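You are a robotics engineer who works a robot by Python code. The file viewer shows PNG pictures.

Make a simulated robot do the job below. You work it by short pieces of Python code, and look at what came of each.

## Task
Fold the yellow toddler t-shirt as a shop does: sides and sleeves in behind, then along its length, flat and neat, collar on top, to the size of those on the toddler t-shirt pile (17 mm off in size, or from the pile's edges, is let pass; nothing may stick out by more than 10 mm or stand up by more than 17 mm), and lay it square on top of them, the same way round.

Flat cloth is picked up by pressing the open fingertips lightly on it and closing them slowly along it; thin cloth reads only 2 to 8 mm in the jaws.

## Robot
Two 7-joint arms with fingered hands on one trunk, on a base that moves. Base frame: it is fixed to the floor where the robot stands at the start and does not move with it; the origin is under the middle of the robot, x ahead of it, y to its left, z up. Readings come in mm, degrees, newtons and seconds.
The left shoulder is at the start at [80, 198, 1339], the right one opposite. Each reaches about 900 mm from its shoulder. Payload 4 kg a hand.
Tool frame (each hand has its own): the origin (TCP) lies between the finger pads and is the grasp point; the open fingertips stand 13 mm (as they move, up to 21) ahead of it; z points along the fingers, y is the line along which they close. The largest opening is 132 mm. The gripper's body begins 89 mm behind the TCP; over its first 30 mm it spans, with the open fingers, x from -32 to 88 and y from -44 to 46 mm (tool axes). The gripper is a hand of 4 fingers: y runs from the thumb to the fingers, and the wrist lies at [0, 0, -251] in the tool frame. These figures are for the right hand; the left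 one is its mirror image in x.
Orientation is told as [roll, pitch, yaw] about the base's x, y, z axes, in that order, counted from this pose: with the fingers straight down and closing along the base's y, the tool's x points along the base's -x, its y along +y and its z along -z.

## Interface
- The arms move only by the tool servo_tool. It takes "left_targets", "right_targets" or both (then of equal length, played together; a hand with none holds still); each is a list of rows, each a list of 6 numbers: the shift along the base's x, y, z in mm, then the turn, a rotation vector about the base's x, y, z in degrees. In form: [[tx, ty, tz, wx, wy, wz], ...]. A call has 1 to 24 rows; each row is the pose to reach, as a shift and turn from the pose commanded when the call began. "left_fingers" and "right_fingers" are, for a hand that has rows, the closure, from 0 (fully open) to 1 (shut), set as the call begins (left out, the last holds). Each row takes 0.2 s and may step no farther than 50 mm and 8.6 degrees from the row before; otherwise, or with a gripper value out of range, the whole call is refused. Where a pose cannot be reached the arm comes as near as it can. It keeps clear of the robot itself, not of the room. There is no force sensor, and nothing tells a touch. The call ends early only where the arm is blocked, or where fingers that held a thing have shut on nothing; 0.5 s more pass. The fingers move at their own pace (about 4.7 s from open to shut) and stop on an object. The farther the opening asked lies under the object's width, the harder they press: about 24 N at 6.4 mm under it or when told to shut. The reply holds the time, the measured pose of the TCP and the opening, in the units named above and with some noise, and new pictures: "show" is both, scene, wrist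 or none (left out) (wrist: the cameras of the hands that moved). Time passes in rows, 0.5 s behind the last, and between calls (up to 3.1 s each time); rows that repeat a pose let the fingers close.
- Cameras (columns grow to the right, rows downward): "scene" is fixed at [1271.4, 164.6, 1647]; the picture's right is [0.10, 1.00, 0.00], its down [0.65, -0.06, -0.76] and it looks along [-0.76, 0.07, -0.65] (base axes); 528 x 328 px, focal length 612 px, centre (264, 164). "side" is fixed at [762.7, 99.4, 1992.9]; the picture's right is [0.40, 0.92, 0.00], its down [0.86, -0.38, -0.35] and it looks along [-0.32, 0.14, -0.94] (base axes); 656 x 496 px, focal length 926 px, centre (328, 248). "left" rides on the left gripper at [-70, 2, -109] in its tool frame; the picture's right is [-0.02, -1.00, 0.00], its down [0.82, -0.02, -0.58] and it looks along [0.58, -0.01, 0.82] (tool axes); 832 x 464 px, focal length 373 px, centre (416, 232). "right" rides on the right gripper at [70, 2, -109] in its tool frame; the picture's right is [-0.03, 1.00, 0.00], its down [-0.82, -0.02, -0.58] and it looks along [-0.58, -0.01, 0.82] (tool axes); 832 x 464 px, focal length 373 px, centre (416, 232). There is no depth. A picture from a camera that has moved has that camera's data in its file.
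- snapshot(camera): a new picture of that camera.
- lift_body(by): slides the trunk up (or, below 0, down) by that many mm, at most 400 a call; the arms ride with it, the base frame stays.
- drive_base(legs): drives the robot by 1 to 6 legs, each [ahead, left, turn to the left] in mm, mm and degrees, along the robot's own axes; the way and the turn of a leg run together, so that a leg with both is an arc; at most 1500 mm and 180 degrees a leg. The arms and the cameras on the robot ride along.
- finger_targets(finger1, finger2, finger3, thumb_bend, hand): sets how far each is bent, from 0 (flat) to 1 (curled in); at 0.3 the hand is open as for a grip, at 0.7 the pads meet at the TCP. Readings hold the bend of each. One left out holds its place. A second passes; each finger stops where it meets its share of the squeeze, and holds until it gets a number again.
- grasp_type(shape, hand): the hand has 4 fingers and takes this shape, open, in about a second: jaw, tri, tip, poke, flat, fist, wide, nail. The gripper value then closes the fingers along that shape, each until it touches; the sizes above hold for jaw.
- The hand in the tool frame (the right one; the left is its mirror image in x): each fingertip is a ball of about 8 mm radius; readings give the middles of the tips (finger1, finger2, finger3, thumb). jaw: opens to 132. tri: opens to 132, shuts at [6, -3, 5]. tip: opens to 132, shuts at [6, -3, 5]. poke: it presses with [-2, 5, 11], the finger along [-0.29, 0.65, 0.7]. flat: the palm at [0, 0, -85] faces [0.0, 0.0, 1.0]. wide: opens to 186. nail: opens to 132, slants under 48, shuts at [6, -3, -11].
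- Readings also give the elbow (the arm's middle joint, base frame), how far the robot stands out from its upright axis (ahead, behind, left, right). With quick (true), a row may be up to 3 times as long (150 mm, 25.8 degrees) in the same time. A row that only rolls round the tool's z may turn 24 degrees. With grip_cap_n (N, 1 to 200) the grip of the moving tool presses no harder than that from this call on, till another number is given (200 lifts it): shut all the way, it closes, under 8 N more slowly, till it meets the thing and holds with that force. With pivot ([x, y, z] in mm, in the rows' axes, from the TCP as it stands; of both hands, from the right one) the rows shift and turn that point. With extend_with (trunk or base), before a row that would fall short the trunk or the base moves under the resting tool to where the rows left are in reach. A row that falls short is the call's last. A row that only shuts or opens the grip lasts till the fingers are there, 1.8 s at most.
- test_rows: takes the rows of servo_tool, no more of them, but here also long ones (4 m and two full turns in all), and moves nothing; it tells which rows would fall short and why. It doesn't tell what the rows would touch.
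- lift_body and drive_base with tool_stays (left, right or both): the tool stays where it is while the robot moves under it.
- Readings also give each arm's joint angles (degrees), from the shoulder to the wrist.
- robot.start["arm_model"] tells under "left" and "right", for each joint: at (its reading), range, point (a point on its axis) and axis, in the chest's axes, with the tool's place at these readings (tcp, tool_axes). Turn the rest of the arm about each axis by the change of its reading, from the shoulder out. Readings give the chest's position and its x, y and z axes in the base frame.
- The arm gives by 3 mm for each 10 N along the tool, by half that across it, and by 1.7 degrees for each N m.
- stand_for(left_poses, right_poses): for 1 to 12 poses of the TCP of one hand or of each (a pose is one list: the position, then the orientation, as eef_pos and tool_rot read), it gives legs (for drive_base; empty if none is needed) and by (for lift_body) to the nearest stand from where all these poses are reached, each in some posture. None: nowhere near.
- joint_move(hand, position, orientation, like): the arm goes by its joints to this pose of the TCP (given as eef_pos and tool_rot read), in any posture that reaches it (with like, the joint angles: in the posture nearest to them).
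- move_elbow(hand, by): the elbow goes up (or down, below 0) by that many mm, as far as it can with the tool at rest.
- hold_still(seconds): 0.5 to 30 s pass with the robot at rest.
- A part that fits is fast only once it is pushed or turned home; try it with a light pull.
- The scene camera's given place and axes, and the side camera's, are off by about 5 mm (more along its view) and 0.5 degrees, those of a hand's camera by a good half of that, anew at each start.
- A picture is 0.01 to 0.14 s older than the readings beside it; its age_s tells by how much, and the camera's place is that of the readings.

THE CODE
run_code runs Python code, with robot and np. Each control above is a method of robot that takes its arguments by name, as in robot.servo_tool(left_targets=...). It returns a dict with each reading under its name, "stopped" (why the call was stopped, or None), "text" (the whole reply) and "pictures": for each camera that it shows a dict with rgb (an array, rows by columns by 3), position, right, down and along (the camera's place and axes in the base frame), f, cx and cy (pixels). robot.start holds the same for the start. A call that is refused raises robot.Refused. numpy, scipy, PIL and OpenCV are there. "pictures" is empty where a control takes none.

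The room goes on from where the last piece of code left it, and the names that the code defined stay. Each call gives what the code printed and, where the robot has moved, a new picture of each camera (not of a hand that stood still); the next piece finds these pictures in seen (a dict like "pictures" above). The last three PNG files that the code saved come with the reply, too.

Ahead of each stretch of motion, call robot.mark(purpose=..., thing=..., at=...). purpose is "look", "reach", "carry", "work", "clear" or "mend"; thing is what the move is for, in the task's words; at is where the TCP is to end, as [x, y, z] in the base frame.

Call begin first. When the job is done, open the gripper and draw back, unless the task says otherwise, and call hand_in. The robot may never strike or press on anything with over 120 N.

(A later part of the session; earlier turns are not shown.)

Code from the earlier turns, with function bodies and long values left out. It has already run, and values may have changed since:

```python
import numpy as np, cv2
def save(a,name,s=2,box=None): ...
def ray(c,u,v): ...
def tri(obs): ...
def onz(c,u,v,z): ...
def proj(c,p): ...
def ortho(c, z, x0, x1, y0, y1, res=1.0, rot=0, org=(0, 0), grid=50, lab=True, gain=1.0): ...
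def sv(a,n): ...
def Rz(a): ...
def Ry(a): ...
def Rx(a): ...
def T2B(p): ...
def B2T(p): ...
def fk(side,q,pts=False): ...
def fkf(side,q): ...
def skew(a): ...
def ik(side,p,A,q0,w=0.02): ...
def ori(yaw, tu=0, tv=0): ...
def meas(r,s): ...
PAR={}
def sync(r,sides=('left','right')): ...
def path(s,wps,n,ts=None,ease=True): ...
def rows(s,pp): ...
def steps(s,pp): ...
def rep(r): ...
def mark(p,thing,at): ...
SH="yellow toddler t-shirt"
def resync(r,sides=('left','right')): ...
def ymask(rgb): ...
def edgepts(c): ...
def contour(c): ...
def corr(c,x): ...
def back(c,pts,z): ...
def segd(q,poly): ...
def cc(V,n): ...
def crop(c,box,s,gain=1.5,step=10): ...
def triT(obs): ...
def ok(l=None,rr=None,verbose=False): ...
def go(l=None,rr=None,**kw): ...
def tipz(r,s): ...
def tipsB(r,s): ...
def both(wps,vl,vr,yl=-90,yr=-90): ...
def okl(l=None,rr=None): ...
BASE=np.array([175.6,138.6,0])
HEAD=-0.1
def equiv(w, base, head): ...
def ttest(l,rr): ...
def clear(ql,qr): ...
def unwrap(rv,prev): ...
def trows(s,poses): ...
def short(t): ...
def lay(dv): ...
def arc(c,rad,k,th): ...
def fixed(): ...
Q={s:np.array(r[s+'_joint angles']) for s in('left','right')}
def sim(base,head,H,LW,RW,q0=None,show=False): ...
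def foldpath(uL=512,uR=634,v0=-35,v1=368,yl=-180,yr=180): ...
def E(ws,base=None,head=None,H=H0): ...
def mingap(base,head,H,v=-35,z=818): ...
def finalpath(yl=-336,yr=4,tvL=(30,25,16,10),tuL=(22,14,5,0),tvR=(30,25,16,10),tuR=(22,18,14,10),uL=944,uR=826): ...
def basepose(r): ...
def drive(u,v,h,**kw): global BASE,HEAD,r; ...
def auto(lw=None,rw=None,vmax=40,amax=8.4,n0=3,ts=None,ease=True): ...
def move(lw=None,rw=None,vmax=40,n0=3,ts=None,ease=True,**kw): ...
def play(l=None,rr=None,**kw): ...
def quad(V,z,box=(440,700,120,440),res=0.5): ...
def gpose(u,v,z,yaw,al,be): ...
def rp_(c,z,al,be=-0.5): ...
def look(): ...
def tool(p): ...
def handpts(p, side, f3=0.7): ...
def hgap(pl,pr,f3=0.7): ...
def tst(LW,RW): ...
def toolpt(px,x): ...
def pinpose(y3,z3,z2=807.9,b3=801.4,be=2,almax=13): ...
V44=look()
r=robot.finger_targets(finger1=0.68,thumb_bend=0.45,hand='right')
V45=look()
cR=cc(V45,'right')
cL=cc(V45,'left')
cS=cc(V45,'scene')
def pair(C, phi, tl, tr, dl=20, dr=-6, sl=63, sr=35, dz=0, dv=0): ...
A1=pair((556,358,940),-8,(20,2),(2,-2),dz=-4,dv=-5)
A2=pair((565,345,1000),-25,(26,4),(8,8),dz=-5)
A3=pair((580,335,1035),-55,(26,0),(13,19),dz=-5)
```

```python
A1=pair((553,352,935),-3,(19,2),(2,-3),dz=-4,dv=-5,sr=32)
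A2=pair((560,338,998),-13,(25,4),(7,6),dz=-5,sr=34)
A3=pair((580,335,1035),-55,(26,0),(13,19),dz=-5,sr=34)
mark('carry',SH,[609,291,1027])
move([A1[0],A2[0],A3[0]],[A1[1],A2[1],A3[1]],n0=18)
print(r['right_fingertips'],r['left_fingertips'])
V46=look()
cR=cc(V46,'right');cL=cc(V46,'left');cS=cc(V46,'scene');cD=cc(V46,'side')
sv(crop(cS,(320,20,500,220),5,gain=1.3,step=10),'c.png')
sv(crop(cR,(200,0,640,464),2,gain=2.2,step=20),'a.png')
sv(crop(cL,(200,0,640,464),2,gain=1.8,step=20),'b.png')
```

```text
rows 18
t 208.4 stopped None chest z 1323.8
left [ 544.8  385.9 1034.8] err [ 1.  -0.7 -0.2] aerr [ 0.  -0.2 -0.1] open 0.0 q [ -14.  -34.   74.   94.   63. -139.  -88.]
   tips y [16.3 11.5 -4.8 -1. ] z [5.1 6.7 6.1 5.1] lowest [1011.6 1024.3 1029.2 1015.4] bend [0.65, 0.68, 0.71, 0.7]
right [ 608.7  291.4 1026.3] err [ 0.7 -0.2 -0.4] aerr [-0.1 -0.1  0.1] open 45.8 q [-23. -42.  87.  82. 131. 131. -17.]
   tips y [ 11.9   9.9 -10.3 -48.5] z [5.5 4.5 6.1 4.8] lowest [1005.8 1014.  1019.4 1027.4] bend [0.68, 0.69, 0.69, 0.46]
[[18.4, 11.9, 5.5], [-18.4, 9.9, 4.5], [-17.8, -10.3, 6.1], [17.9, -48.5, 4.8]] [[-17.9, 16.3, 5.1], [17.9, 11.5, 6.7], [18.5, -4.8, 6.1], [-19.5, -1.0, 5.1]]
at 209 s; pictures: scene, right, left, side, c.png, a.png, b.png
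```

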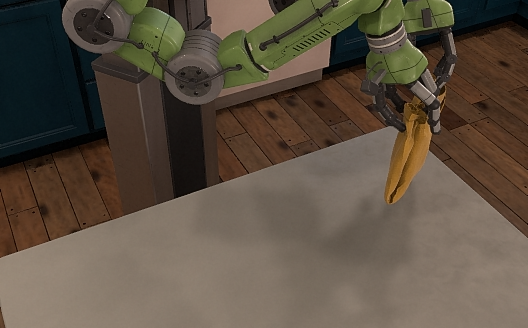

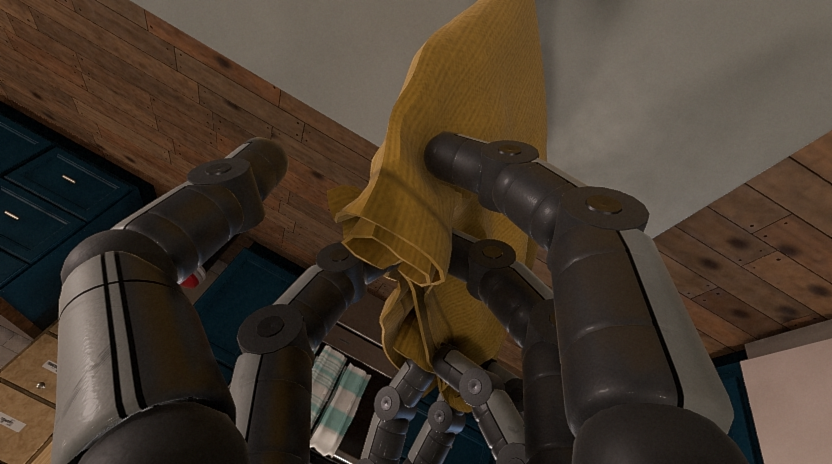

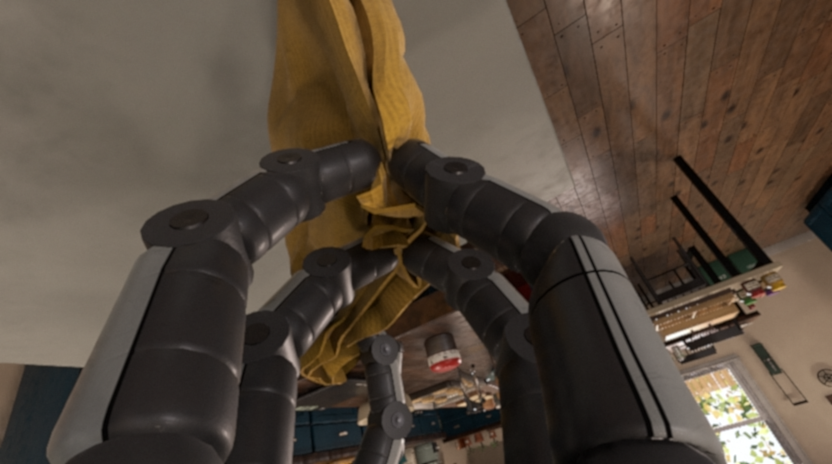

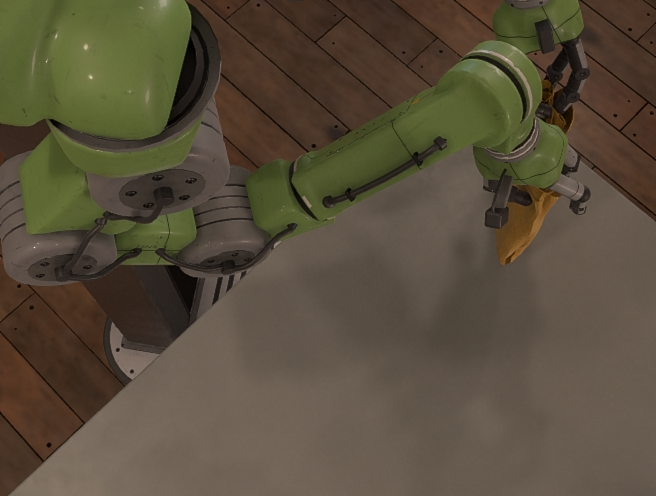

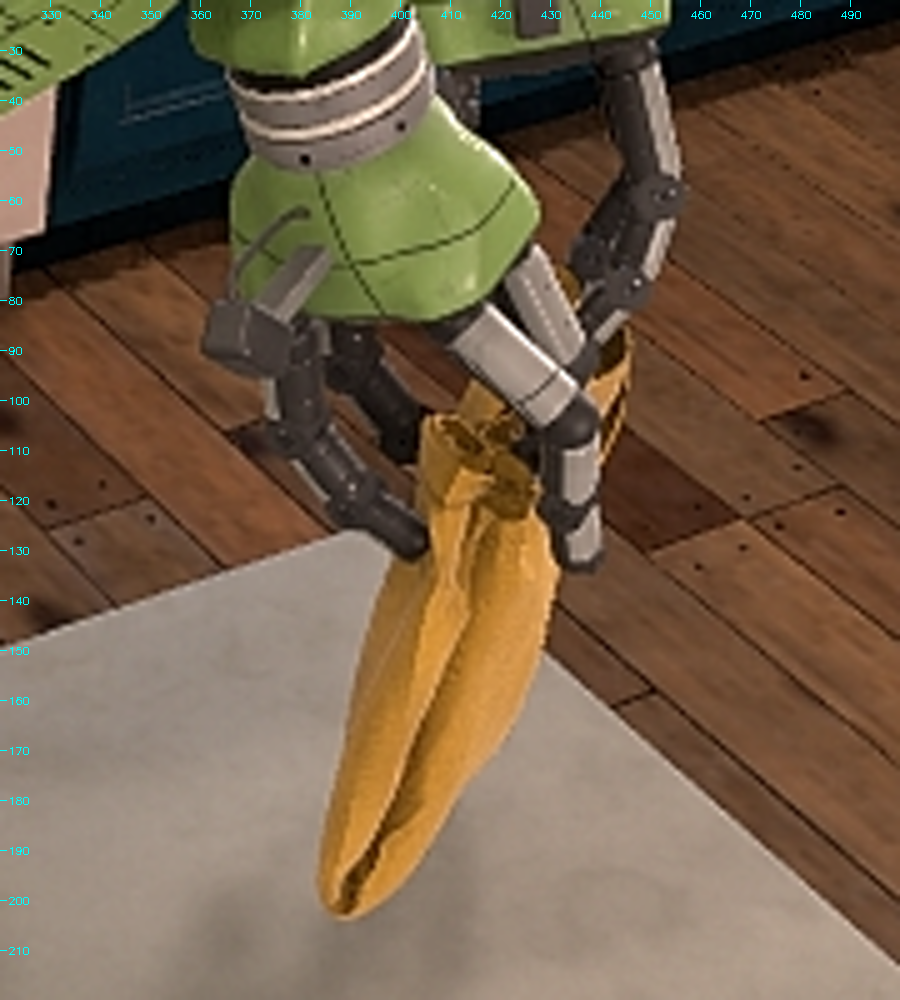

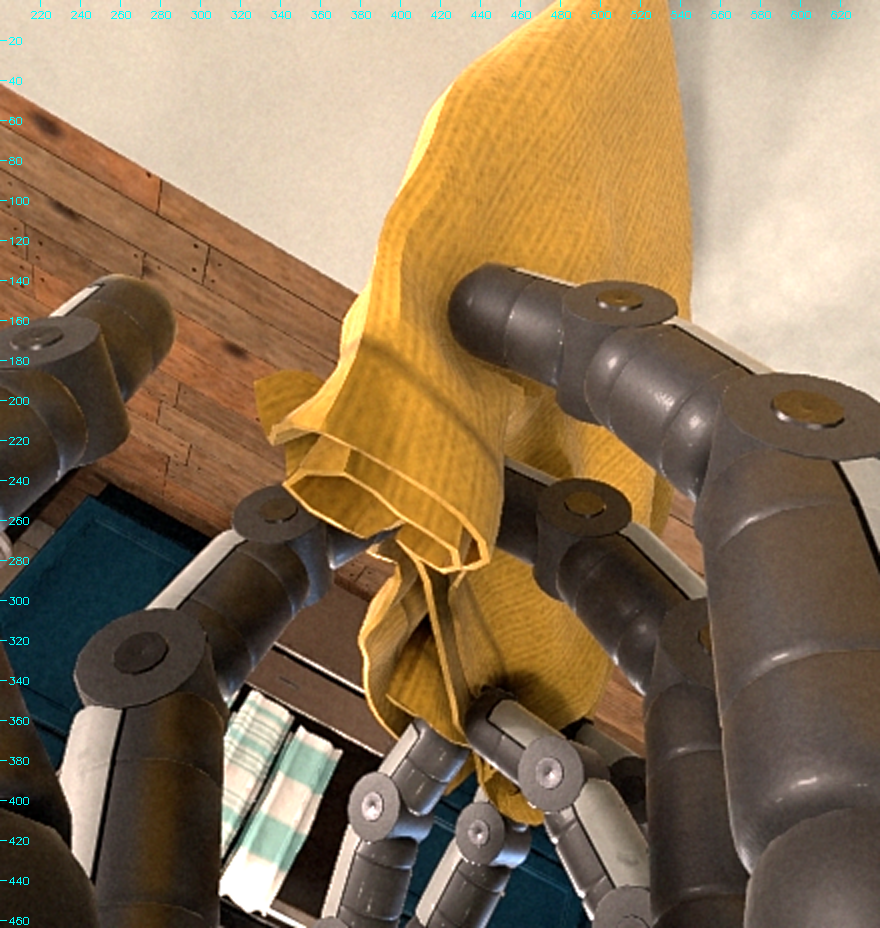

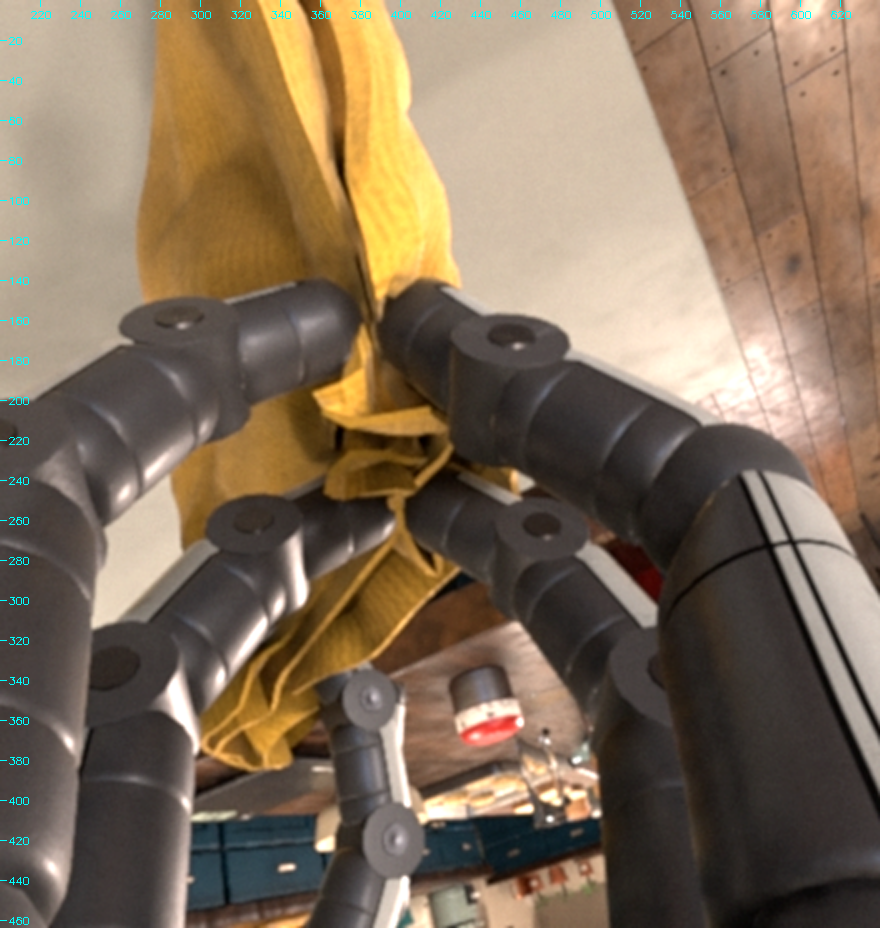

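```python
print(triT([(cS,388.5,203),(cD,505,265)]))
print('R pinch',np.round(np.mean([B2T(p) for p in tipsB(r,'right')[1:3]],0),1))
TL=[B2T(p) for p in tipsB(r,'left')];print('L outer',np.round((TL[0]+TL[3])/2,1),'L inner',np.round((TL[1]+TL[2])/2,1))
sv(crop(cD,(470,60,620,290),5,gain=1.5,step=10),'a.png')
LW,RW=finalpath()
print(np.round(LW,0)[::4]);print(np.round(RW,0)[::4])
out=sim((315,45),-38,1324,LW,RW,show=True);print(out)
print(Q)
```

```text
(array([627. , 256.6, 860.4]), [0.2, 0.2])
R pinch [ 601.5  308.7 1024.7]
L outer [ 529.4  390.4 1021.5] L inner [ 559.3  372.7 1034.8]
[[ 957. -385. 1075. -336.   22.  -30.]]
[[ 839. -393. 1075.    4.   22.  -30.]]
[ 957. -385. 1075.] L [ -5.  28.  68.   4.  34. -70. 170.] 28 12 559 R [-25.  19.  53.  50. 122. 111.  24.] 0 0 507 (44, 2, 3)
[ 953. -330. 1000.] L [ -2.  23.  67.   4.  37. -77. 170.] 20 8 557 R [-29.  17.  48.  49. 123. 111.  33.] 0 0 521 (31, 2, 3)
[ 949. -260.  925.] L [  2.  25.  60.   4.  39. -88. 170.] 15 6 572 R [-33.  18.  41.  47. 130. 110.  42.] 0 0 543 (25, 2, 3)
[ 944. -185.  860.] L [  6.  21.  58.   4.  38. -92. 170.] 7 2 576 R [-39.  22.  33.  42. 137. 106.  52.] 0 0 572 (9, 2, 3)
([([(array([ -5.3,  28. ,  67.6,   4. ,  33.6, -69.9, 170. ]), np.float64(27.813740385294288), np.float64(11.618654835234539), np.float64(559.4406033331919)), (array([-24.6,  19. ,  52.6,  50. , 122.5, 111.2,  24.2]), np.float64(0.006902397483352095), np.float64(0.0021852360165203507), np.float64(506.5387240548357))], (44, 2, 3)), ([(array([ -2.1,  23.4,  67.3,   4. ,  37.2, -77.3, 170. ]), np.float64(19.749205388727724), np.float64(7.785453021526473), np.float64(557.3387934639553)), (array([-29.3,  16.8,  48. ,  49.2, 123.4, 111. ,  32.6]), np.float64(0.0009424202065420868), np.float64(0.00016784527535797008), np.float64(520.5687525602057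))], (31, 2, 3)), ([(array([  1.9,  24.9,  59.8,   4. ,  39.1, -87.6, 170. ]), np.float64(15.493467268660458), np.float64(5.506570294622356), np.float64(572.0895320612117)), (array([-33.5,  17.8,  41.4,  46.8, 130.1, 110. ,  41.9]), np.float64(0.0018013186970291897), np.float64(0.00013588652859876824), np.float64(542.9269355357898))], (25, 2, 3)), ([(array([  5.9,  21.4,  57.9,   4. ,  37.6, -92.4, 170. ]), np.float64(7.310894128024855), np.float64(2.4924936093364978), np.float64(576.4375697873085)), (array([-39.1,  21.9,  32.8,  42.4, 136.5, 105.7,  52.4]), np.float64(0.0031184376836208166), np.float64(0.0001942612413270807), np.float64(572.1512631415658))], (9, 2, 3))], {'left': array([  5.9,  21.4,  57.9,   4. ,  37.6, -92.4, 170. ]), 'right': array([-39.1,  21.9,  32.8,  42.4, 136.5, 105.7,  52.4])})
{'left': array([ -24.6,  -50.8,   67.3,   87.1,   46.6, -129.9,  104.2]), 'right': array([ -6. , -25.8,  49.3,  87.6, 127.9, 136.6, 124.3])}
at 209 s; pictures: a.png
```

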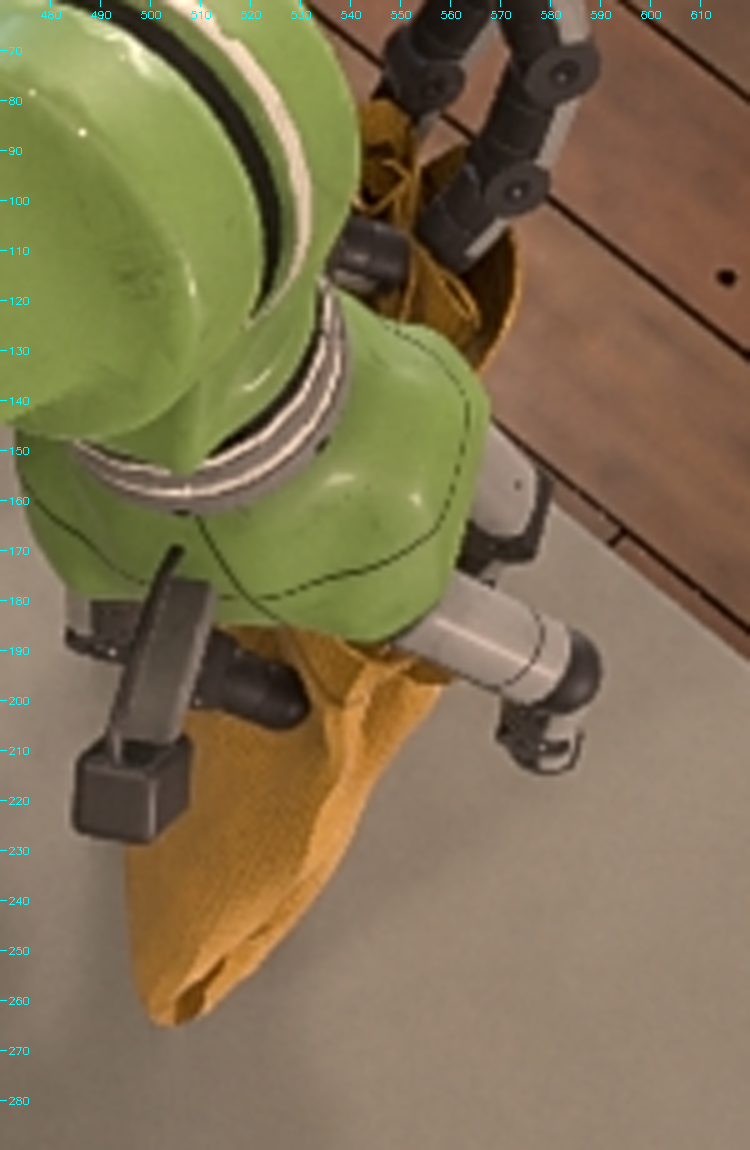

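```python
qn={s:np.array(r[s+'_joint angles'],float) for s in ('left','right')}
print(qn)
print(robot.start['arm_model']['left'])
def rel2new(p,b0,h0,b1,h1):
    p=np.array(p,float);Rr=Rz(h1-h0)
    o=np.r_[b1[:2],0]+Rr@(p[:3]-np.r_[b0[:2],0])
    t=Rr@np.array([p[4],p[5],0.])
    return np.r_[o,p[3]+h1-h0,t[0],t[1]]
def laypath(b,h,dl=26,dr=-6,tL=((22,-28),(16,-24),(8,-16),(2,-10)),tR=((24,-28),(22,-24),(20,-16),(16,-10))):
    pl=rel2new(PAR['left'],BASE,HEAD,b,h);pr=rel2new(PAR['right'],BASE,HEAD,b,h)
    LW=[pl];RW=[pr]
    W=[(-395,1015),(-325,955),(-262,897),(-222,858)]
    ends=[]
    for (v,z),a,c in zip(W,tL,tR):
        u=890+(-272-v)*0.065
        ends.append(pair((u,v,z),-176.3,a,c,dl=dl,dr=dr,sr=34))
    for t in (0.33,0.66):
        LW.append(pl*(1-t)+ends[0][0]*t);RW.append(pr*(1-t)+ends[0][1]*t)
    for e in ends: LW.append(e[0]);RW.append(e[1])
    return LW,RW
def summ(b,h,H,**kw):
    LW,RW=laypath(b,h,**kw)
    out,q=sim(b,h,H,LW,RW,q0={k:v.copy() for k,v in qn.items()})
    el=[round(float(o[0][0][1])) for o in out];er=[round(float(o[0][1][1])) for o in out]
    al=[round(float(o[0][0][2])) for o in out]
    return el,al,er,[o[1][0] for o in out],[round(o[0][0][0][6]) for o in out]
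LW,RW=laypath((315,45),-38)
out=sim((315,45),-38,1324,LW,RW,q0={k:v.copy() for k,v in qn.items()},show=True)
```

```text
{'left': array([ -13.8,  -34. ,   73.5,   93.7,   63.2, -139. ,  -88.5]), 'right': array([-23. , -41.9,  86.6,  82.1, 130.7, 130.8, -16.7])}
{'at': [41.58, -16.04, 90.39, 38.18, 59.92, -147.65, 108.38], 'range': [[-107.0, 107.0], [-66.0, 124.0], [-26.0, 95.0], [2.0, 147.0], [-164.0, 164.0], [-164.0, 164.0], [-172.0, 172.0]], 'point': [[78.2, 196.1, 100.5], [78.4, 196.2, 0.4], [43.8, 165.6, -161.0], [172.1, 279.4, -171.4], [249.9, 348.4, -167.1], [393.1, 475.5, -87.2], [393.2, 475.5, -157.2]], 'axis': [[-0.0012, -0.001, 1.0], [0.6637, -0.748, 0.0001], [0.6637, -0.748, 0.0001], [0.6637, -0.748, 0.0001], [-0.6904, -0.6126, -0.3847], [-0.2729, -0.8224, 0.4992], [-0.0015, -0.0007, 1.0]], 'slides': [False, False, False, False, False, False, False], 'tcp': [393.5, 475.6, -338.6], 'tool_axes': [[-1.0, -0.0011, -0.0015], [-0.0011, 1.0, 0.0007], [0.0015, 0.0007, -1.0]]}
[ 710. -181. 1035.] L [ -14.  -34.   74.   93.   63. -139.  -87.] 0 0 298 R [-22. -42.  87.  81. 132. 130. -20.] 0 0 307 (64, 4, 4)
[ 792. -250. 1028.] L [ -13.   -9.   59.   80.   52. -128. -110.] 0 0 389 R [-23. -22.  77.  69. 131. 123.  -3.] 0 0 377 (43, 4, 4)
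[ 875. -320. 1022.] L [ -12.   13.   44.   66.   40. -112. -134.] 0 0 482 R [-23.  -3.  64.  59. 131. 112.  16.] 0 0 447 (29, 4, 4)
[ 961. -391. 1015.] L [ -12.   38.   24.   47.   26.  -90. -159.] 0 0 579 R [-23.  16.  48.  49. 132.  98.  39.] 0 0 521 (0, 2, 3)
[ 956. -321.  955.] L [  -6.   28.   28.   53.   35.  -97. -163.] 0 0 561 R [-29.  13.  45.  50. 131.  98.  47.] 0 0 526 (5, 2, 3)
[ 952. -258.  897.] L [  -1.   28.   26.   49.   40. -104. -167.] 0 0 573 R [-33.  13.  41.  48. 137.  96.  55.] 0 0 541 (13, 2, 3)
[ 950. -218.  858.] L [   2.   31.   23.   42.   41. -107. -169.] 0 0 592 R [-35.  17.  36.  44. 142.  96.  60.] 0 0 563 (11, 2, 2)
at 209 s; pictures: none, as the robot has not moved
```

```python
sv(crop(cS,(80,30,250,230),5,gain=1.6,step=10),'a.png')
sv(crop(cD,(60,180,280,400),5,gain=1.8,step=10),'b.png')
```

```text
at 209 s; pictures: a.png, b.png
```

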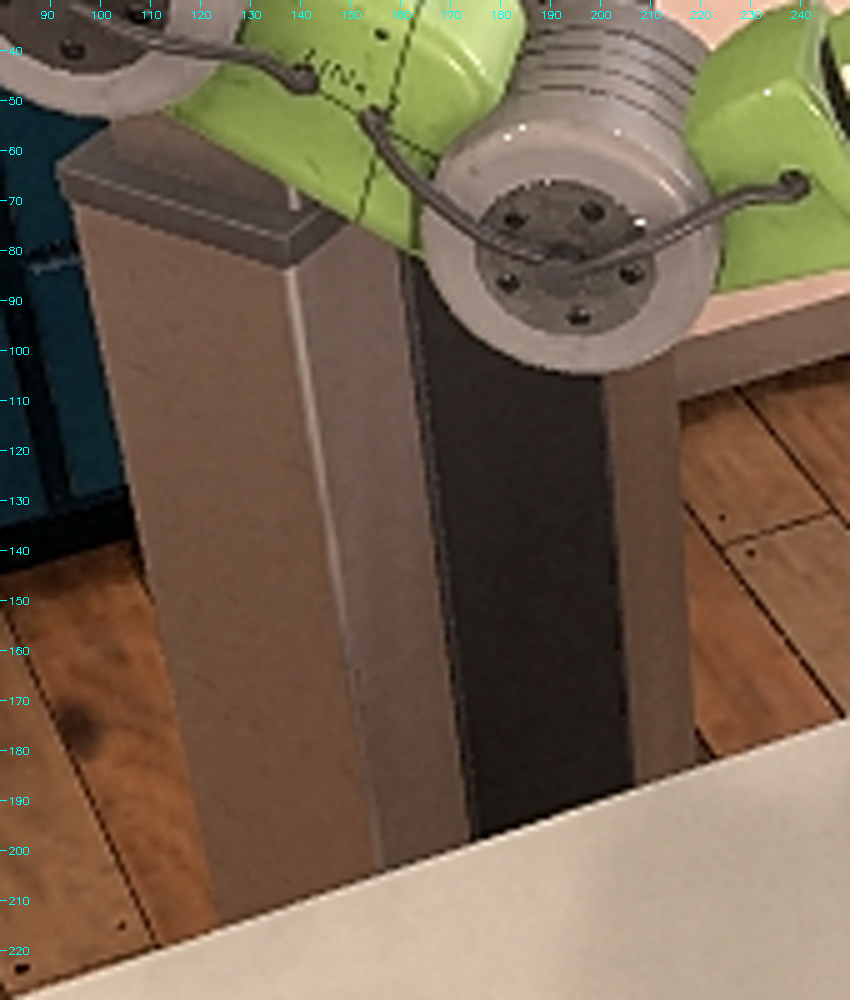

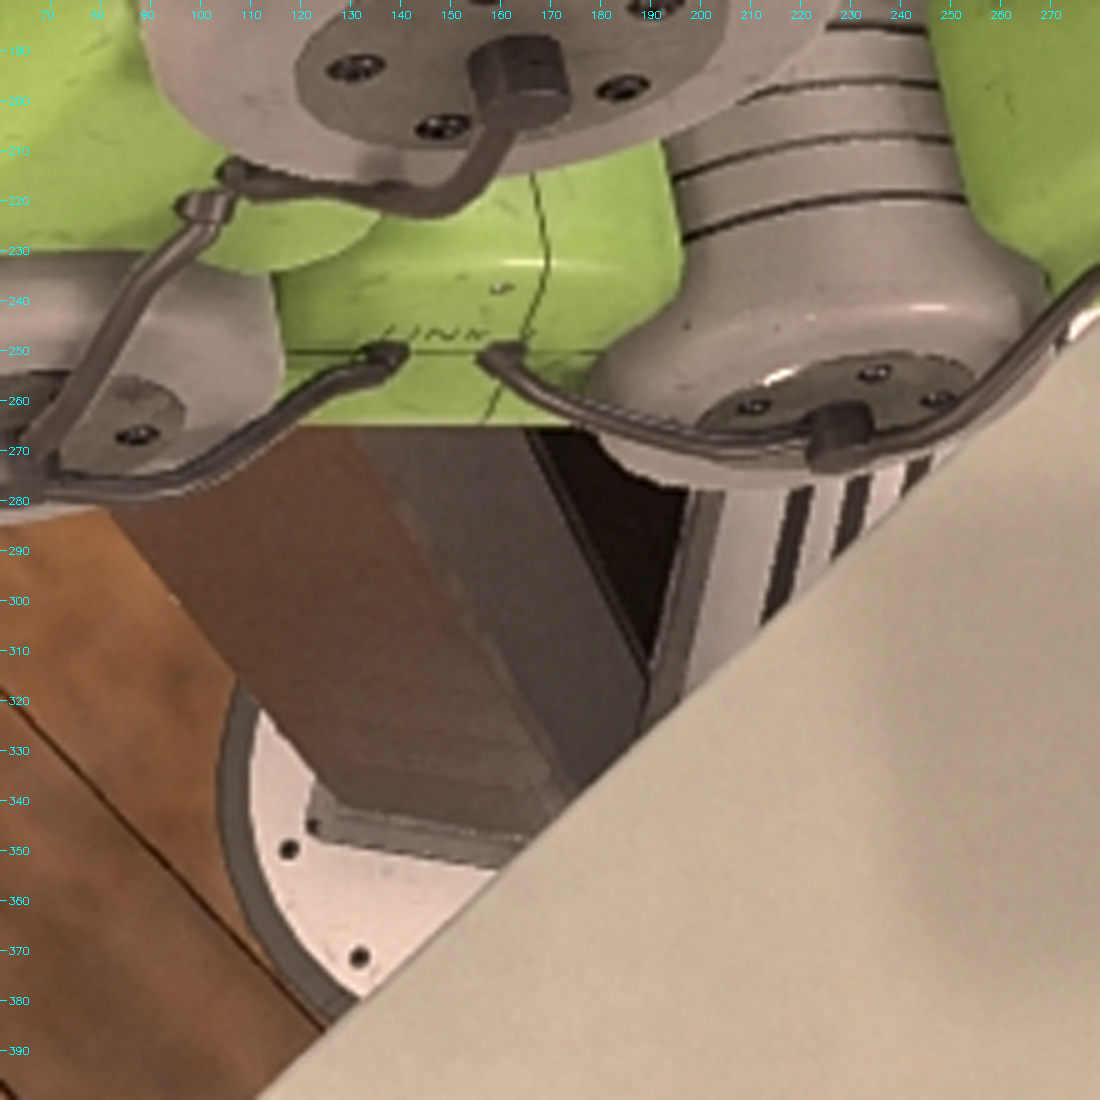

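```python
def vline(c,px):
    a=back(c,[px],700)[0][:2];b=back(c,[px],100)[0][:2];return a,(b-a)/np.linalg.norm(b-a)
def isect(l1,l2):
    t=np.linalg.solve(np.c_[l1[1],-l2[1]],l2[0]-l1[0]);return l1[0]+t[0]*l1[1]
def torob(p): return (Rz(-HEAD)@np.r_[p-BASE[:2],0])[:2]
fr=isect(vline(cS,(148,150)),vline(cD,(155,305)));rr_=isect(vline(cS,(110,150)),vline(cD,(100,305)));st=isect(vline(cS,(168,150)),vline(cD,(180,296)))
print('front right',torob(fr),'rear right',torob(rr_),'strip',torob(st))
# left front corner: on the same x as the front right corner
a,d=vline(cS,(217,150));A=torob(a);D=torob(a+d)-A;t=(torob(fr)[0]-A[0])/D[0];print('front left',A+t*D)
print(back(cS,[(82,229),(250,173)],801.5),back(cD,[(112,400),(245,275)],801.5))
```

```text
front right [ -49.6 -157.4] rear right [-193.9 -120. ] strip [ -23.6 -125.3]
front left [-49.6 101.9]
[[ 380.  -258.6  801.5]
 [ 379.5   93.4  801.5]] [[ 384.2 -222.1  801.5]
 [ 380.7   17.2  801.5]]
at 209 s; pictures: none, as the robot has not moved
```

```python
res=[]
for h in (-25,-38,-50,-60):
    umax=358+50*np.cos(np.radians(h))-135*abs(np.sin(np.radians(h)))
    for v in (-20,20,60,100):
        for H in (1290,):
            LW,RW=laypath((umax,v),h,dl=26)
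            out,q=sim((umax,v),h,H,LW,RW,q0={k:x.copy() for k,x in qn.items()})
            o=out[3:]
            print(h,round(umax),v,H,'errL',[round(float(x[0][0][1])) for x in o],'errR',[round(float(x[0][1][1])) for x in o],'clr',[x[1][0] for x in o],'j7',[round(x[0][0][0][6]) for x in o],'q4',[round(x[0][0][0][3]) for x in o],[round(x[0][1][0][3]) for x in o])
```

```text
-25 346 -20 1290 errL [0, 0, 0, 0] errR [0, 0, 0, 0] clr [-2, 2, 8, 5] j7 [-156, -160, -163, -165] q4 [52, 56, 52, 47] [65, 66, 65, 61]
-25 346 20 1290 errL [0, 0, 0, 0] errR [0, 0, 0, 0] clr [0, 6, 15, 13] j7 [-157, -160, -163, -165] q4 [44, 50, 47, 41] [64, 65, 65, 61]
-25 346 60 1290 errL [0, 0, 0, 0] errR [0, 0, 0, 0] clr [3, 11, 21, 22] j7 [-157, -160, -163, -166] q4 [36, 44, 40, 35] [62, 64, 64, 60]
-25 346 100 1290 errL [0, 0, 0, 0] errR [0, 0, 0, 0] clr [7, 14, 28, 30] j7 [-159, -161, -164, -167] q4 [22, 40, 38, 30] [59, 62, 62, 59]
-38 314 -20 1290 errL [0, 0, 0, 0] errR [0, 0, 0, 0] clr [-6, -3, 0, -4] j7 [-157, -161, -164, -166] q4 [58, 62, 57, 52] [51, 51, 50, 46]
-38 314 20 1290 errL [0, 0, 0, 0] errR [0, 0, 0, 0] clr [-2, 2, 8, 5] j7 [-157, -161, -164, -166] q4 [51, 56, 52, 46] [49, 51, 50, 46]
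-38 314 60 1290 errL [0, 0, 0, 0] errR [0, 0, 0, 0] clr [0, 6, 15, 13] j7 [-157, -161, -164, -166] q4 [44, 50, 46, 41] [48, 50, 49, 45]
-38 314 100 1290 errL [0, 0, 0, 0] errR [0, 0, 0, 0] clr [3, 10, 21, 22] j7 [-158, -161, -164, -166] q4 [35, 43, 40, 34] [45, 48, 48, 44]
-50 287 -20 1290 errL [0, 0, 0, 0] errR [0, 0, 0, 0] clr [-11, -10, -10, -15] j7 [-158, -163, -167, -169] q4 [63, 66, 60, 55] [38, 38, 36, 31]
-50 287 20 1290 errL [0, 0, 0, 0] errR [0, 0, 0, 0] clr [-7, -4, -1, -6] j7 [-158, -162, -166, -168] q4 [57, 60, 56, 50] [37, 37, 36, 31]
-50 287 60 1290 errL [0, 0, 0, 0] errR [0, 0, 0, 0] clr [-3, 1, 7, 3] j7 [-158, -162, -165, -167] q4 [50, 55, 51, 45] [34, 36, 35, 30]
-50 287 100 1290 errL [0, 0, 0, 0] errR [0, 0, 0, 0] clr [0, 5, 14, 12] j7 [-158, -162, -165, -167] q4 [43, 49, 45, 39] [32, 34, 34, 28]
-60 266 -20 1290 errL [0, 0, 0, 0] errR [0, 0, 0, 11] clr [-16, -18, -20, -20] j7 [-160, -165, -169, -170] q4 [66, 68, 62, 61] [26, 26, 21, 19]
-60 266 20 1290 errL [0, 0, 0, 0] errR [0, 0, 0, 12] clr [-11, -11, -11, -9] j7 [-160, -164, -168, -170] q4 [61, 63, 58, 53] [24, 25, 20, 19]
-60 266 60 1290 errL [0, 0, 0, 0] errR [0, 0, 2, 14] clr [-7, -5, -1, 2] j7 [-159, -164, -167, -169] q4 [55, 58, 54, 48] [21, 24, 19, 19]
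-60 266 100 1290 errL [0, 0, 0, 0] errR [7, 3, 7, 18] clr [1, 2, 10, 14] j7 [-159, -163, -167, -169] q4 [48, 52, 48, 42] [19, 19, 19, 19]
at 209 s; pictures: none, as the robot has not moved
```

```python
sv(crop(cR,(440,0,600,380),3,gain=2.2,step=20),'a.png')
BR=np.array([627,256.6,860.4])
for px in [(545,140),(546,160),(545,180),(541,200)]:
    for z in (840,850,860,870,880):
        p=back(cR,[px],z)[0];print(px,z,np.round(p),round(np.linalg.norm(p-BR)),end=' | ')
    print()
LO=np.array([-18.7,7.6,5.1]);RP=np.array([-18,0,5.3])
def lpose(P,yaw,tu,tv): return np.r_[np.array(P,float)-ori(yaw,tu,tv)@LO,yaw,tu,tv]
def rpose(P,yaw,tu,tv): return np.r_[np.array(P,float)-ori(yaw,tu,tv)@RP,yaw,tu,tv]
b=(340,25);h=-25
LW0,RW0=laypath(b,h)
out,qe=sim(b,h,1310,LW0,RW0,q0={k:x.copy() for k,x in qn.items()})
for tu in (-20,-10,0,10):
    s=''
    for tv in (-40,-30,-20,-10):
        o,_=sim(b,h,1310,[lpose((967,-216,852),-330,tu,tv)],[rpose((854,-223,852),0,14,tv)],q0={k:x.copy() for k,x in qe.items()})
        o=o[0];s+=f' tv{tv}: j7 {o[0][0][0][6]:.0f} q4 {o[0][0][0][3]:.0f} e {o[0][0][1]:.0f}/{o[0][1][1]:.0f} c {o[1][0]} |'
    print(tu,s)
```

```text
(545, 140) 840 [540. 345. 840.] 126 | (545, 140) 850 [542. 339. 850.] 119 | (545, 140) 860 [545. 334. 860.] 113 | (545, 140) 870 [548. 329. 870.] 107 | (545, 140) 880 [551. 323. 880.] 103 | 
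(546, 160) 840 [528. 359. 840.] 144 | (546, 160) 850 [531. 353. 850.] 137 | (546, 160) 860 [534. 347. 860.] 130 | (546, 160) 870 [537. 341. 870.] 124 | (546, 160) 880 [541. 335. 880.] 119 | 
(545, 180) 840 [516. 376. 840.] 164 | (545, 180) 850 [520. 369. 850.] 156 | (545, 180) 860 [523. 363. 860.] 148 | (545, 180) 870 [527. 356. 870.] 142 | (545, 180) 880 [531. 350. 880.] 135 | 
(541, 200) 840 [505. 395. 840.] 186 | (541, 200) 850 [509. 388. 850.] 177 | (541, 200) 860 [513. 381. 860.] 169 | (541, 200) 870 [517. 374. 870.] 161 | (541, 200) 880 [521. 366. 880.] 154 | 
-20  tv-40: j7 -170 q4 62 e 45/0 c 7 | tv-30: j7 -170 q4 54 e 34/0 c 17 | tv-20: j7 -170 q4 43 e 28/0 c 32 | tv-10: j7 -170 q4 30 e 30/0 c 49 |
-10  tv-40: j7 -170 q4 73 e 34/0 c -7 | tv-30: j7 -170 q4 64 e 20/0 c 3 | tv-20: j7 -170 q4 53 e 11/0 c 16 | tv-10: j7 -170 q4 37 e 9/0 c 30 |
0  tv-40: j7 -170 q4 82 e 26/0 c -24 | tv-30: j7 -170 q4 75 e 12/0 c -14 | tv-20: j7 -170 q4 64 e 1/0 c -1 | tv-10: j7 -170 q4 33 e 0/0 c 8 |
10  tv-40: j7 -170 q4 90 e 21/0 c -46 | tv-30: j7 -170 q4 84 e 8/0 c -35 | tv-20: j7 -170 q4 62 e 0/0 c -23 | tv-10: j7 -167 q4 45 e 0/0 c -17 |
at 209 s; pictures: a.png
```

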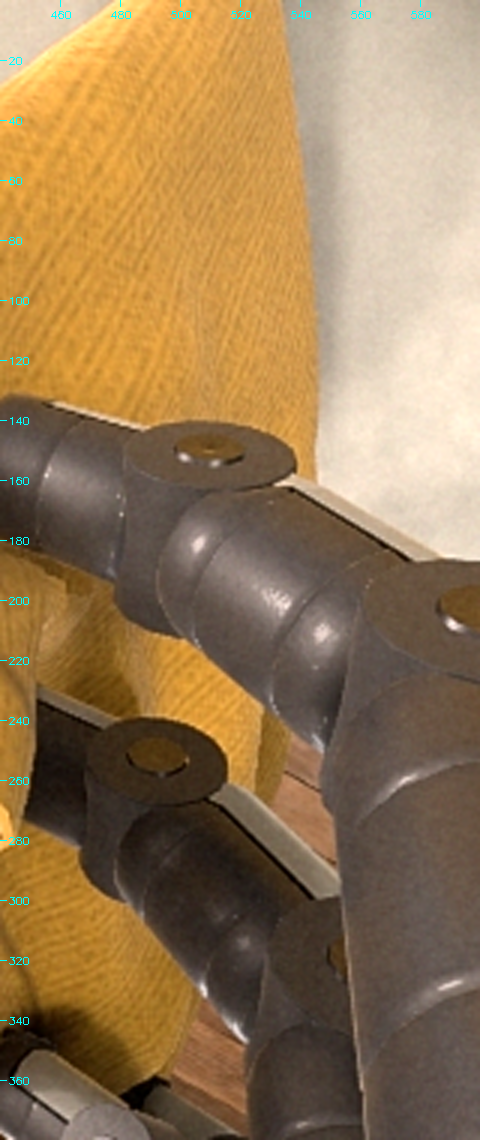

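```python
for bb,hh in (((340,25),-25),((340,60),-25),((330,60),-20)):
    for P in ([627,257,860],[520,395,857],[601,309,1025],[529,390,1021]):
        p=rel2new(np.r_[P,0,0,0],BASE,HEAD,bb,hh)[:3]
        print(np.round(p),np.round(proj(cS,T2B(p))),np.round(proj(cD,T2B(p))),end=' | ')
    print()
def layW(dl=32,LL=162,LR=164,over=0,tL=((12,-22),(8,-22),(3,-20),(0,-16)),tR=((20,-28),(18,-28),(16,-28),(14,-28))):
    F=np.array([898.5,-379.]);a=np.array([-0.065,0.998]);e=np.array([0.998,0.065])
    LW=[];RW=[]
    for (s,hh),tl,tr in zip(((-18,172),(58,120),(122,62),(156,20)),tL,tR):
        k=(LL-LR)
        LW.append(lpose(np.r_[F+a*(s+k*s/160)+e*79,836+hh+k*hh/172],-356.3+dl,*tl))
        RW.append(rpose(np.r_[F+a*s-e*34,836+hh],-3,*tr))
    return LW,RW
for bb,hh in (((340,25),-25),((340,60),-25),((330,60),-20)):
    LW,RW=layW()
    pl=rel2new(PAR['left'],BASE,HEAD,bb,hh);pr=rel2new(PAR['right'],BASE,HEAD,bb,hh)
    L2=[pl*(1-t)+LW[0]*t for t in (0,.33,.66)]+LW;R2=[pr*(1-t)+RW[0]*t for t in (0,.33,.66)]+RW
    print(bb,hh,[hgap(x,y)[0] for x,y in zip(L2,R2)])
    sim(bb,hh,1324,L2,R2,q0={k:x.copy() for k,x in qn.items()},show=True)
```

```text
[ 703. -243.  860.] [141. 343.] [267. 599.] | [771. -82. 857.] [259. 337.] [406. 539.] | [ 736. -195. 1025.] [168. 276.] [316. 588.] | [ 771.  -92. 1021.] [252. 269.] [413. 538.] | 
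[ 703. -208.  860.] [163. 334.] [289. 576.] | [771. -47. 857.] [279. 328.] [427. 517.] | [ 736. -160. 1025.] [194. 266.] [341. 562.] | [ 771.  -57. 1021.] [275. 260.] [436. 513.] | 
[ 715. -175.  860.] [187. 331.] [317. 563.] | [768.  -9. 857.] [301. 317.] [447. 493.] | [ 743. -124. 1025.] [221. 261.] [371. 541.] | [ 769.  -19. 1021.] [300. 249.] [461. 484.] | 
(340, 25) -25 [np.float64(44.7), np.float64(23.7), np.float64(20.6), np.float64(32.2), np.float64(35.6), np.float64(40.9), np.float64(44.7)]
[ 775. -107. 1035.] L [ -14.  -34.   74.   93.   62. -139.  -86.] 0 0 298 R [-23. -42.  87.  82. 132. 130. -19.] 0 0 307 (63, 4, 4)
[ 839. -206. 1028.] L [ -19.   -5.   60.   74.   55. -132. -104.] 0 0 411 R [-18. -28.  81.  72. 127. 127.  -5.] 0 0 354 (35, 4, 4)
[ 902. -304. 1022.] L [ -22.   25.   39.   55.   44. -116. -128.] 0 0 527 R [-15. -15.  72.  66. 125. 121.  12.] 0 0 405 (27, 4, 4)
[ 967. -406. 1015.] L [ -24.   78.   -7.   21.   28.  -80. -161.] 0 0 648 R [-12.  -1.  60.  59. 123. 111.  34.] 0 0 459 (6, 2, 2)
[ 962. -331.  964.] L [ -18.   50.    7.   47.   41. -100. -158.] 0 0 610 R [-22.  -4.  57.  60. 119. 111.  44.] 0 0 466 (-8, 2, 2)
[ 959. -268.  907.] L [ -13.   43.    7.   51.   46. -104. -162.] 0 0 601 R [-31.  -3.  50.  57. 117. 109.  56.] 0 0 492 (-18, 2, 2)
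[ 957. -235.  865.] L [ -11.   44.    4.   47.   45. -103. -166.] 0 0 612 R [-35.   1.  44.  53. 117. 107.  64.] 0 0 520 (-25, 2, 3)
(340, 60) -25 [np.float64(44.7), np.float64(23.7), np.float64(20.6), np.float64(32.2), np.float64(35.6), np.float64(40.9), np.float64(44.7)]
[ 775.  -72. 1035.] L [ -14.  -34.   74.   93.   62. -139.  -86.] 0 0 298 R [-23. -42.  87.  82. 132. 130. -19.] 0 0 307 (63, 4, 4)
[ 839. -182. 1028.] L [ -20.   -3.   59.   73.   54. -131. -103.] 0 0 419 R [-16. -28.  81.  72. 128. 127.  -7.] 0 0 356 (35, 4, 4)
[ 902. -293. 1022.] L [ -24.   29.   36.   52.   42. -113. -128.] 0 0 544 R [-12. -13.  71.  65. 127. 120.  10.] 0 0 409 (27, 4, 4)
[ 967. -406. 1015.] L [ -26.   83.  -12.   19.   25.  -74. -161.] 18 2 674 R [ -8.   1.  59.  58. 127. 108.  32.] 0 0 468 (9, 2, 2)
[ 962. -331.  964.] L [ -21.   88.  -24.   18.   30.  -72. -170.] 7 1 634 R [-18.  -3.  56.  60. 122. 108.  42.] 0 0 469 (17, 2, 2)
[ 959. -268.  907.] L [ -16.   64.  -24.   56.   43.  -97. -164.] 0 0 622 R [-26.  -3.  50.  58. 119. 106.  53.] 0 0 491 (-6, 2, 3)
[ 957. -235.  865.] L [ -14.   65.  -24.   48.   41.  -95. -168.] 0 0 632 R [-31.  -0.  45.  54. 119. 104.  61.] 0 0 516 (-9, 2, 2)
(330, 60) -20 [np.float64(44.1), np.float64(20.8), np.float64(18.2), np.float64(32.2), np.float64(35.6), np.float64(40.9), np.float64(44.7)]
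[ 775.  -33. 1035.] L [ -14.  -34.   74.   93.   62. -139.  -86.] 0 0 298 R [-23. -42.  87.  82. 132. 130. -19.] 0 0 307 (63, 4, 4)
[ 838. -156. 1028.] L [ -23.   -1.   58.   72.   53. -130. -103.] 0 0 425 R [-14. -29.  82.  73. 128. 128.  -7.] 0 0 351 (31, 4, 4)
[ 902. -279. 1022.] L [ -27.   34.   33.   49.   40. -110. -129.] 0 0 559 R [ -8. -16.  72.  66. 126. 121.   9.] 0 0 402 (24, 4, 4)
[ 967. -406. 1015.] L [ -30.   82.  -12.   19.   24.  -71. -163.] 34 4 699 R [ -2.  -1.  60.  59. 126. 109.  31.] 0 0 460 (6, 2, 3)
[ 962. -331.  964.] L [ -25.   78.  -12.   19.   31.  -74. -170.] 7 1 659 R [-12.  -6.  57.  61. 121. 109.  41.] 0 0 461 (9, 2, 2)
[ 959. -268.  907.] L [ -20.   66.  -12.   34.   39.  -87. -170.] 4 1 647 R [-21.  -6.  51.  59. 119. 107.  53.] 0 0 483 (1, 2, 2)
[ 957. -235.  865.] L [ -19.   63.  -12.   35.   39.  -90. -170.] 12 2 657 R [-26.  -3.  46.  56. 118. 105.  61.] 0 0 509 (-4, 2, 2)
at 209 s; pictures: none, as the robot has not moved
```

```python
def trial(bb,hh,H=1324,**kw):
    LW,RW=layW(**kw)
    pl=rel2new(PAR['left'],BASE,HEAD,bb,hh);pr=rel2new(PAR['right'],BASE,HEAD,bb,hh)
    L2=[pl*(1-t)+LW[0]*t for t in (0,.33,.66)]+LW;R2=[pr*(1-t)+RW[0]*t for t in (0,.33,.66)]+RW
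    out,q=sim(bb,hh,H,L2,R2,q0={k:x.copy() for k,x in qn.items()})
    o=out[2:]
    print(bb,hh,'eL',[round(float(x[0][0][1])) for x in o],'eR',[round(float(x[0][1][1])) for x in o],'clr',[x[1][0] for x in o],'j7',[round(x[0][0][0][6]) for x in o],'q4',[round(x[0][0][0][3]) for x in o],[round(x[0][1][0][3]) for x in o],'gap',[int(hgap(x,y)[0]) for x,y in zip(L2,R2)])
for bb,hh in (((322,20),-35),((322,50),-35),((308,40),-42),((335,20),-29)):
    trial(bb,hh,dl=30,tL=((18,-26),(12,-22),(5,-18),(0,-14)),tR=((26,-26),(24,-22),(22,-18),(22,-16)))
    trial(bb,hh,dl=33,tL=((18,-28),(12,-26),(5,-23),(0,-20)),tR=((28,-26),(26,-24),(25,-22),(25,-20)))
```

```text
(322, 20) -35 eL [0, 0, 0, 0, 0] eR [0, 0, 0, 0, 0] clr [35, 13, 13, 13, 14] j7 [-131, -156, -159, -164, -168] q4 [63, 43, 49, 48, 43] [63, 55, 56, 54, 53] gap [46, 28, 22, 28, 32, 38, 43]
(322, 20) -35 eL [0, 0, 0, 0, 0] eR [0, 0, 0, 0, 0] clr [38, 24, 24, 21, 24] j7 [-130, -154, -158, -163, -168] q4 [64, 44, 51, 51, 46] [65, 57, 58, 56, 55] gap [46, 28, 22, 27, 31, 38, 43]
(322, 50) -35 eL [0, 0, 0, 0, 0] eR [0, 0, 0, 0, 0] clr [35, 17, 19, 21, 25] j7 [-131, -157, -159, -164, -168] q4 [60, 36, 44, 43, 38] [63, 53, 55, 54, 53] gap [46, 28, 22, 28, 32, 38, 43]
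(322, 50) -35 eL [0, 0, 0, 0, 0] eR [0, 0, 0, 0, 0] clr [38, 28, 29, 30, 35] j7 [-130, -155, -158, -163, -168] q4 [61, 37, 47, 47, 42] [64, 55, 57, 56, 55] gap [46, 28, 22, 27, 31, 38, 43]
(308, 40) -42 eL [0, 0, 0, 0, 0] eR [0, 0, 0, 0, 0] clr [38, 13, 13, 12, 13] j7 [-132, -156, -159, -164, -168] q4 [64, 43, 49, 48, 43] [58, 47, 48, 46, 45] gap [46, 31, 25, 28, 32, 38, 43]
(308, 40) -42 eL [0, 0, 0, 0, 0] eR [0, 0, 0, 0, 0] clr [41, 24, 23, 21, 23] j7 [-131, -154, -158, -164, -168] q4 [64, 44, 51, 51, 46] [60, 48, 50, 49, 47] gap [46, 31, 25, 27, 31, 38, 43]
(335, 20) -29 eL [0, 0, 0, 0, 0] eR [0, 0, 0, 0, 0] clr [31, 15, 17, 18, 21] j7 [-130, -157, -159, -164, -168] q4 [62, 39, 46, 45, 40] [68, 61, 62, 61, 60] gap [45, 25, 19, 28, 32, 38, 43]
(335, 20) -29 eL [0, 0, 0, 0, 0] eR [0, 0, 0, 0, 0] clr [34, 27, 27, 26, 30] j7 [-129, -154, -158, -163, -168] q4 [62, 40, 48, 48, 44] [69, 63, 64, 63, 61] gap [45, 25, 19, 27, 31, 38, 43]
at 209 s; pictures: none, as the robot has not moved
```

```python
pr=rel2new(PAR['right'],BASE,HEAD,(322,22),-35)
mark('carry',SH,pr[:3])
drive(322,22,-35)
print(np.round(PAR['left'],1),np.round(PAR['right'],1),r['right_fingertips'],r['left_fingertips'])
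V47=look()
cR=cc(V47,'right');cL=cc(V47,'left');cS=cc(V47,'scene');cD=cc(V47,'side')
sv(crop(cS,(60,170,290,328),5,gain=1.3,step=10),'c.png')
```

```text
leg [113.9 -54.4] -70.5 now [321.1  22.4] -34.400000000000006 None
{'left': array([ 729.4, -179.6, 1035.3, -287. ,    8.6,  -24.9]), 'right': array([ 662.2, -271.9, 1027. ,   45.7,   22. ,   -6.6])}
[ 729.4 -179.6 1035.3 -287.     8.6  -24.9] [ 662.2 -271.9 1027.    45.7   22.    -6.6] [[18.4, 11.9, 5.5], [-17.8, 9.2, 5.0], [-17.8, -10.3, 6.1], [17.9, -48.5, 4.8]] [[-18.3, 17.2, 5.1], [17.9, 11.5, 6.7], [17.6, -3.6, 6.0], [-19.8, 0.2, 4.0]]
at 214 s; pictures: scene, right, left, side, c.png
```

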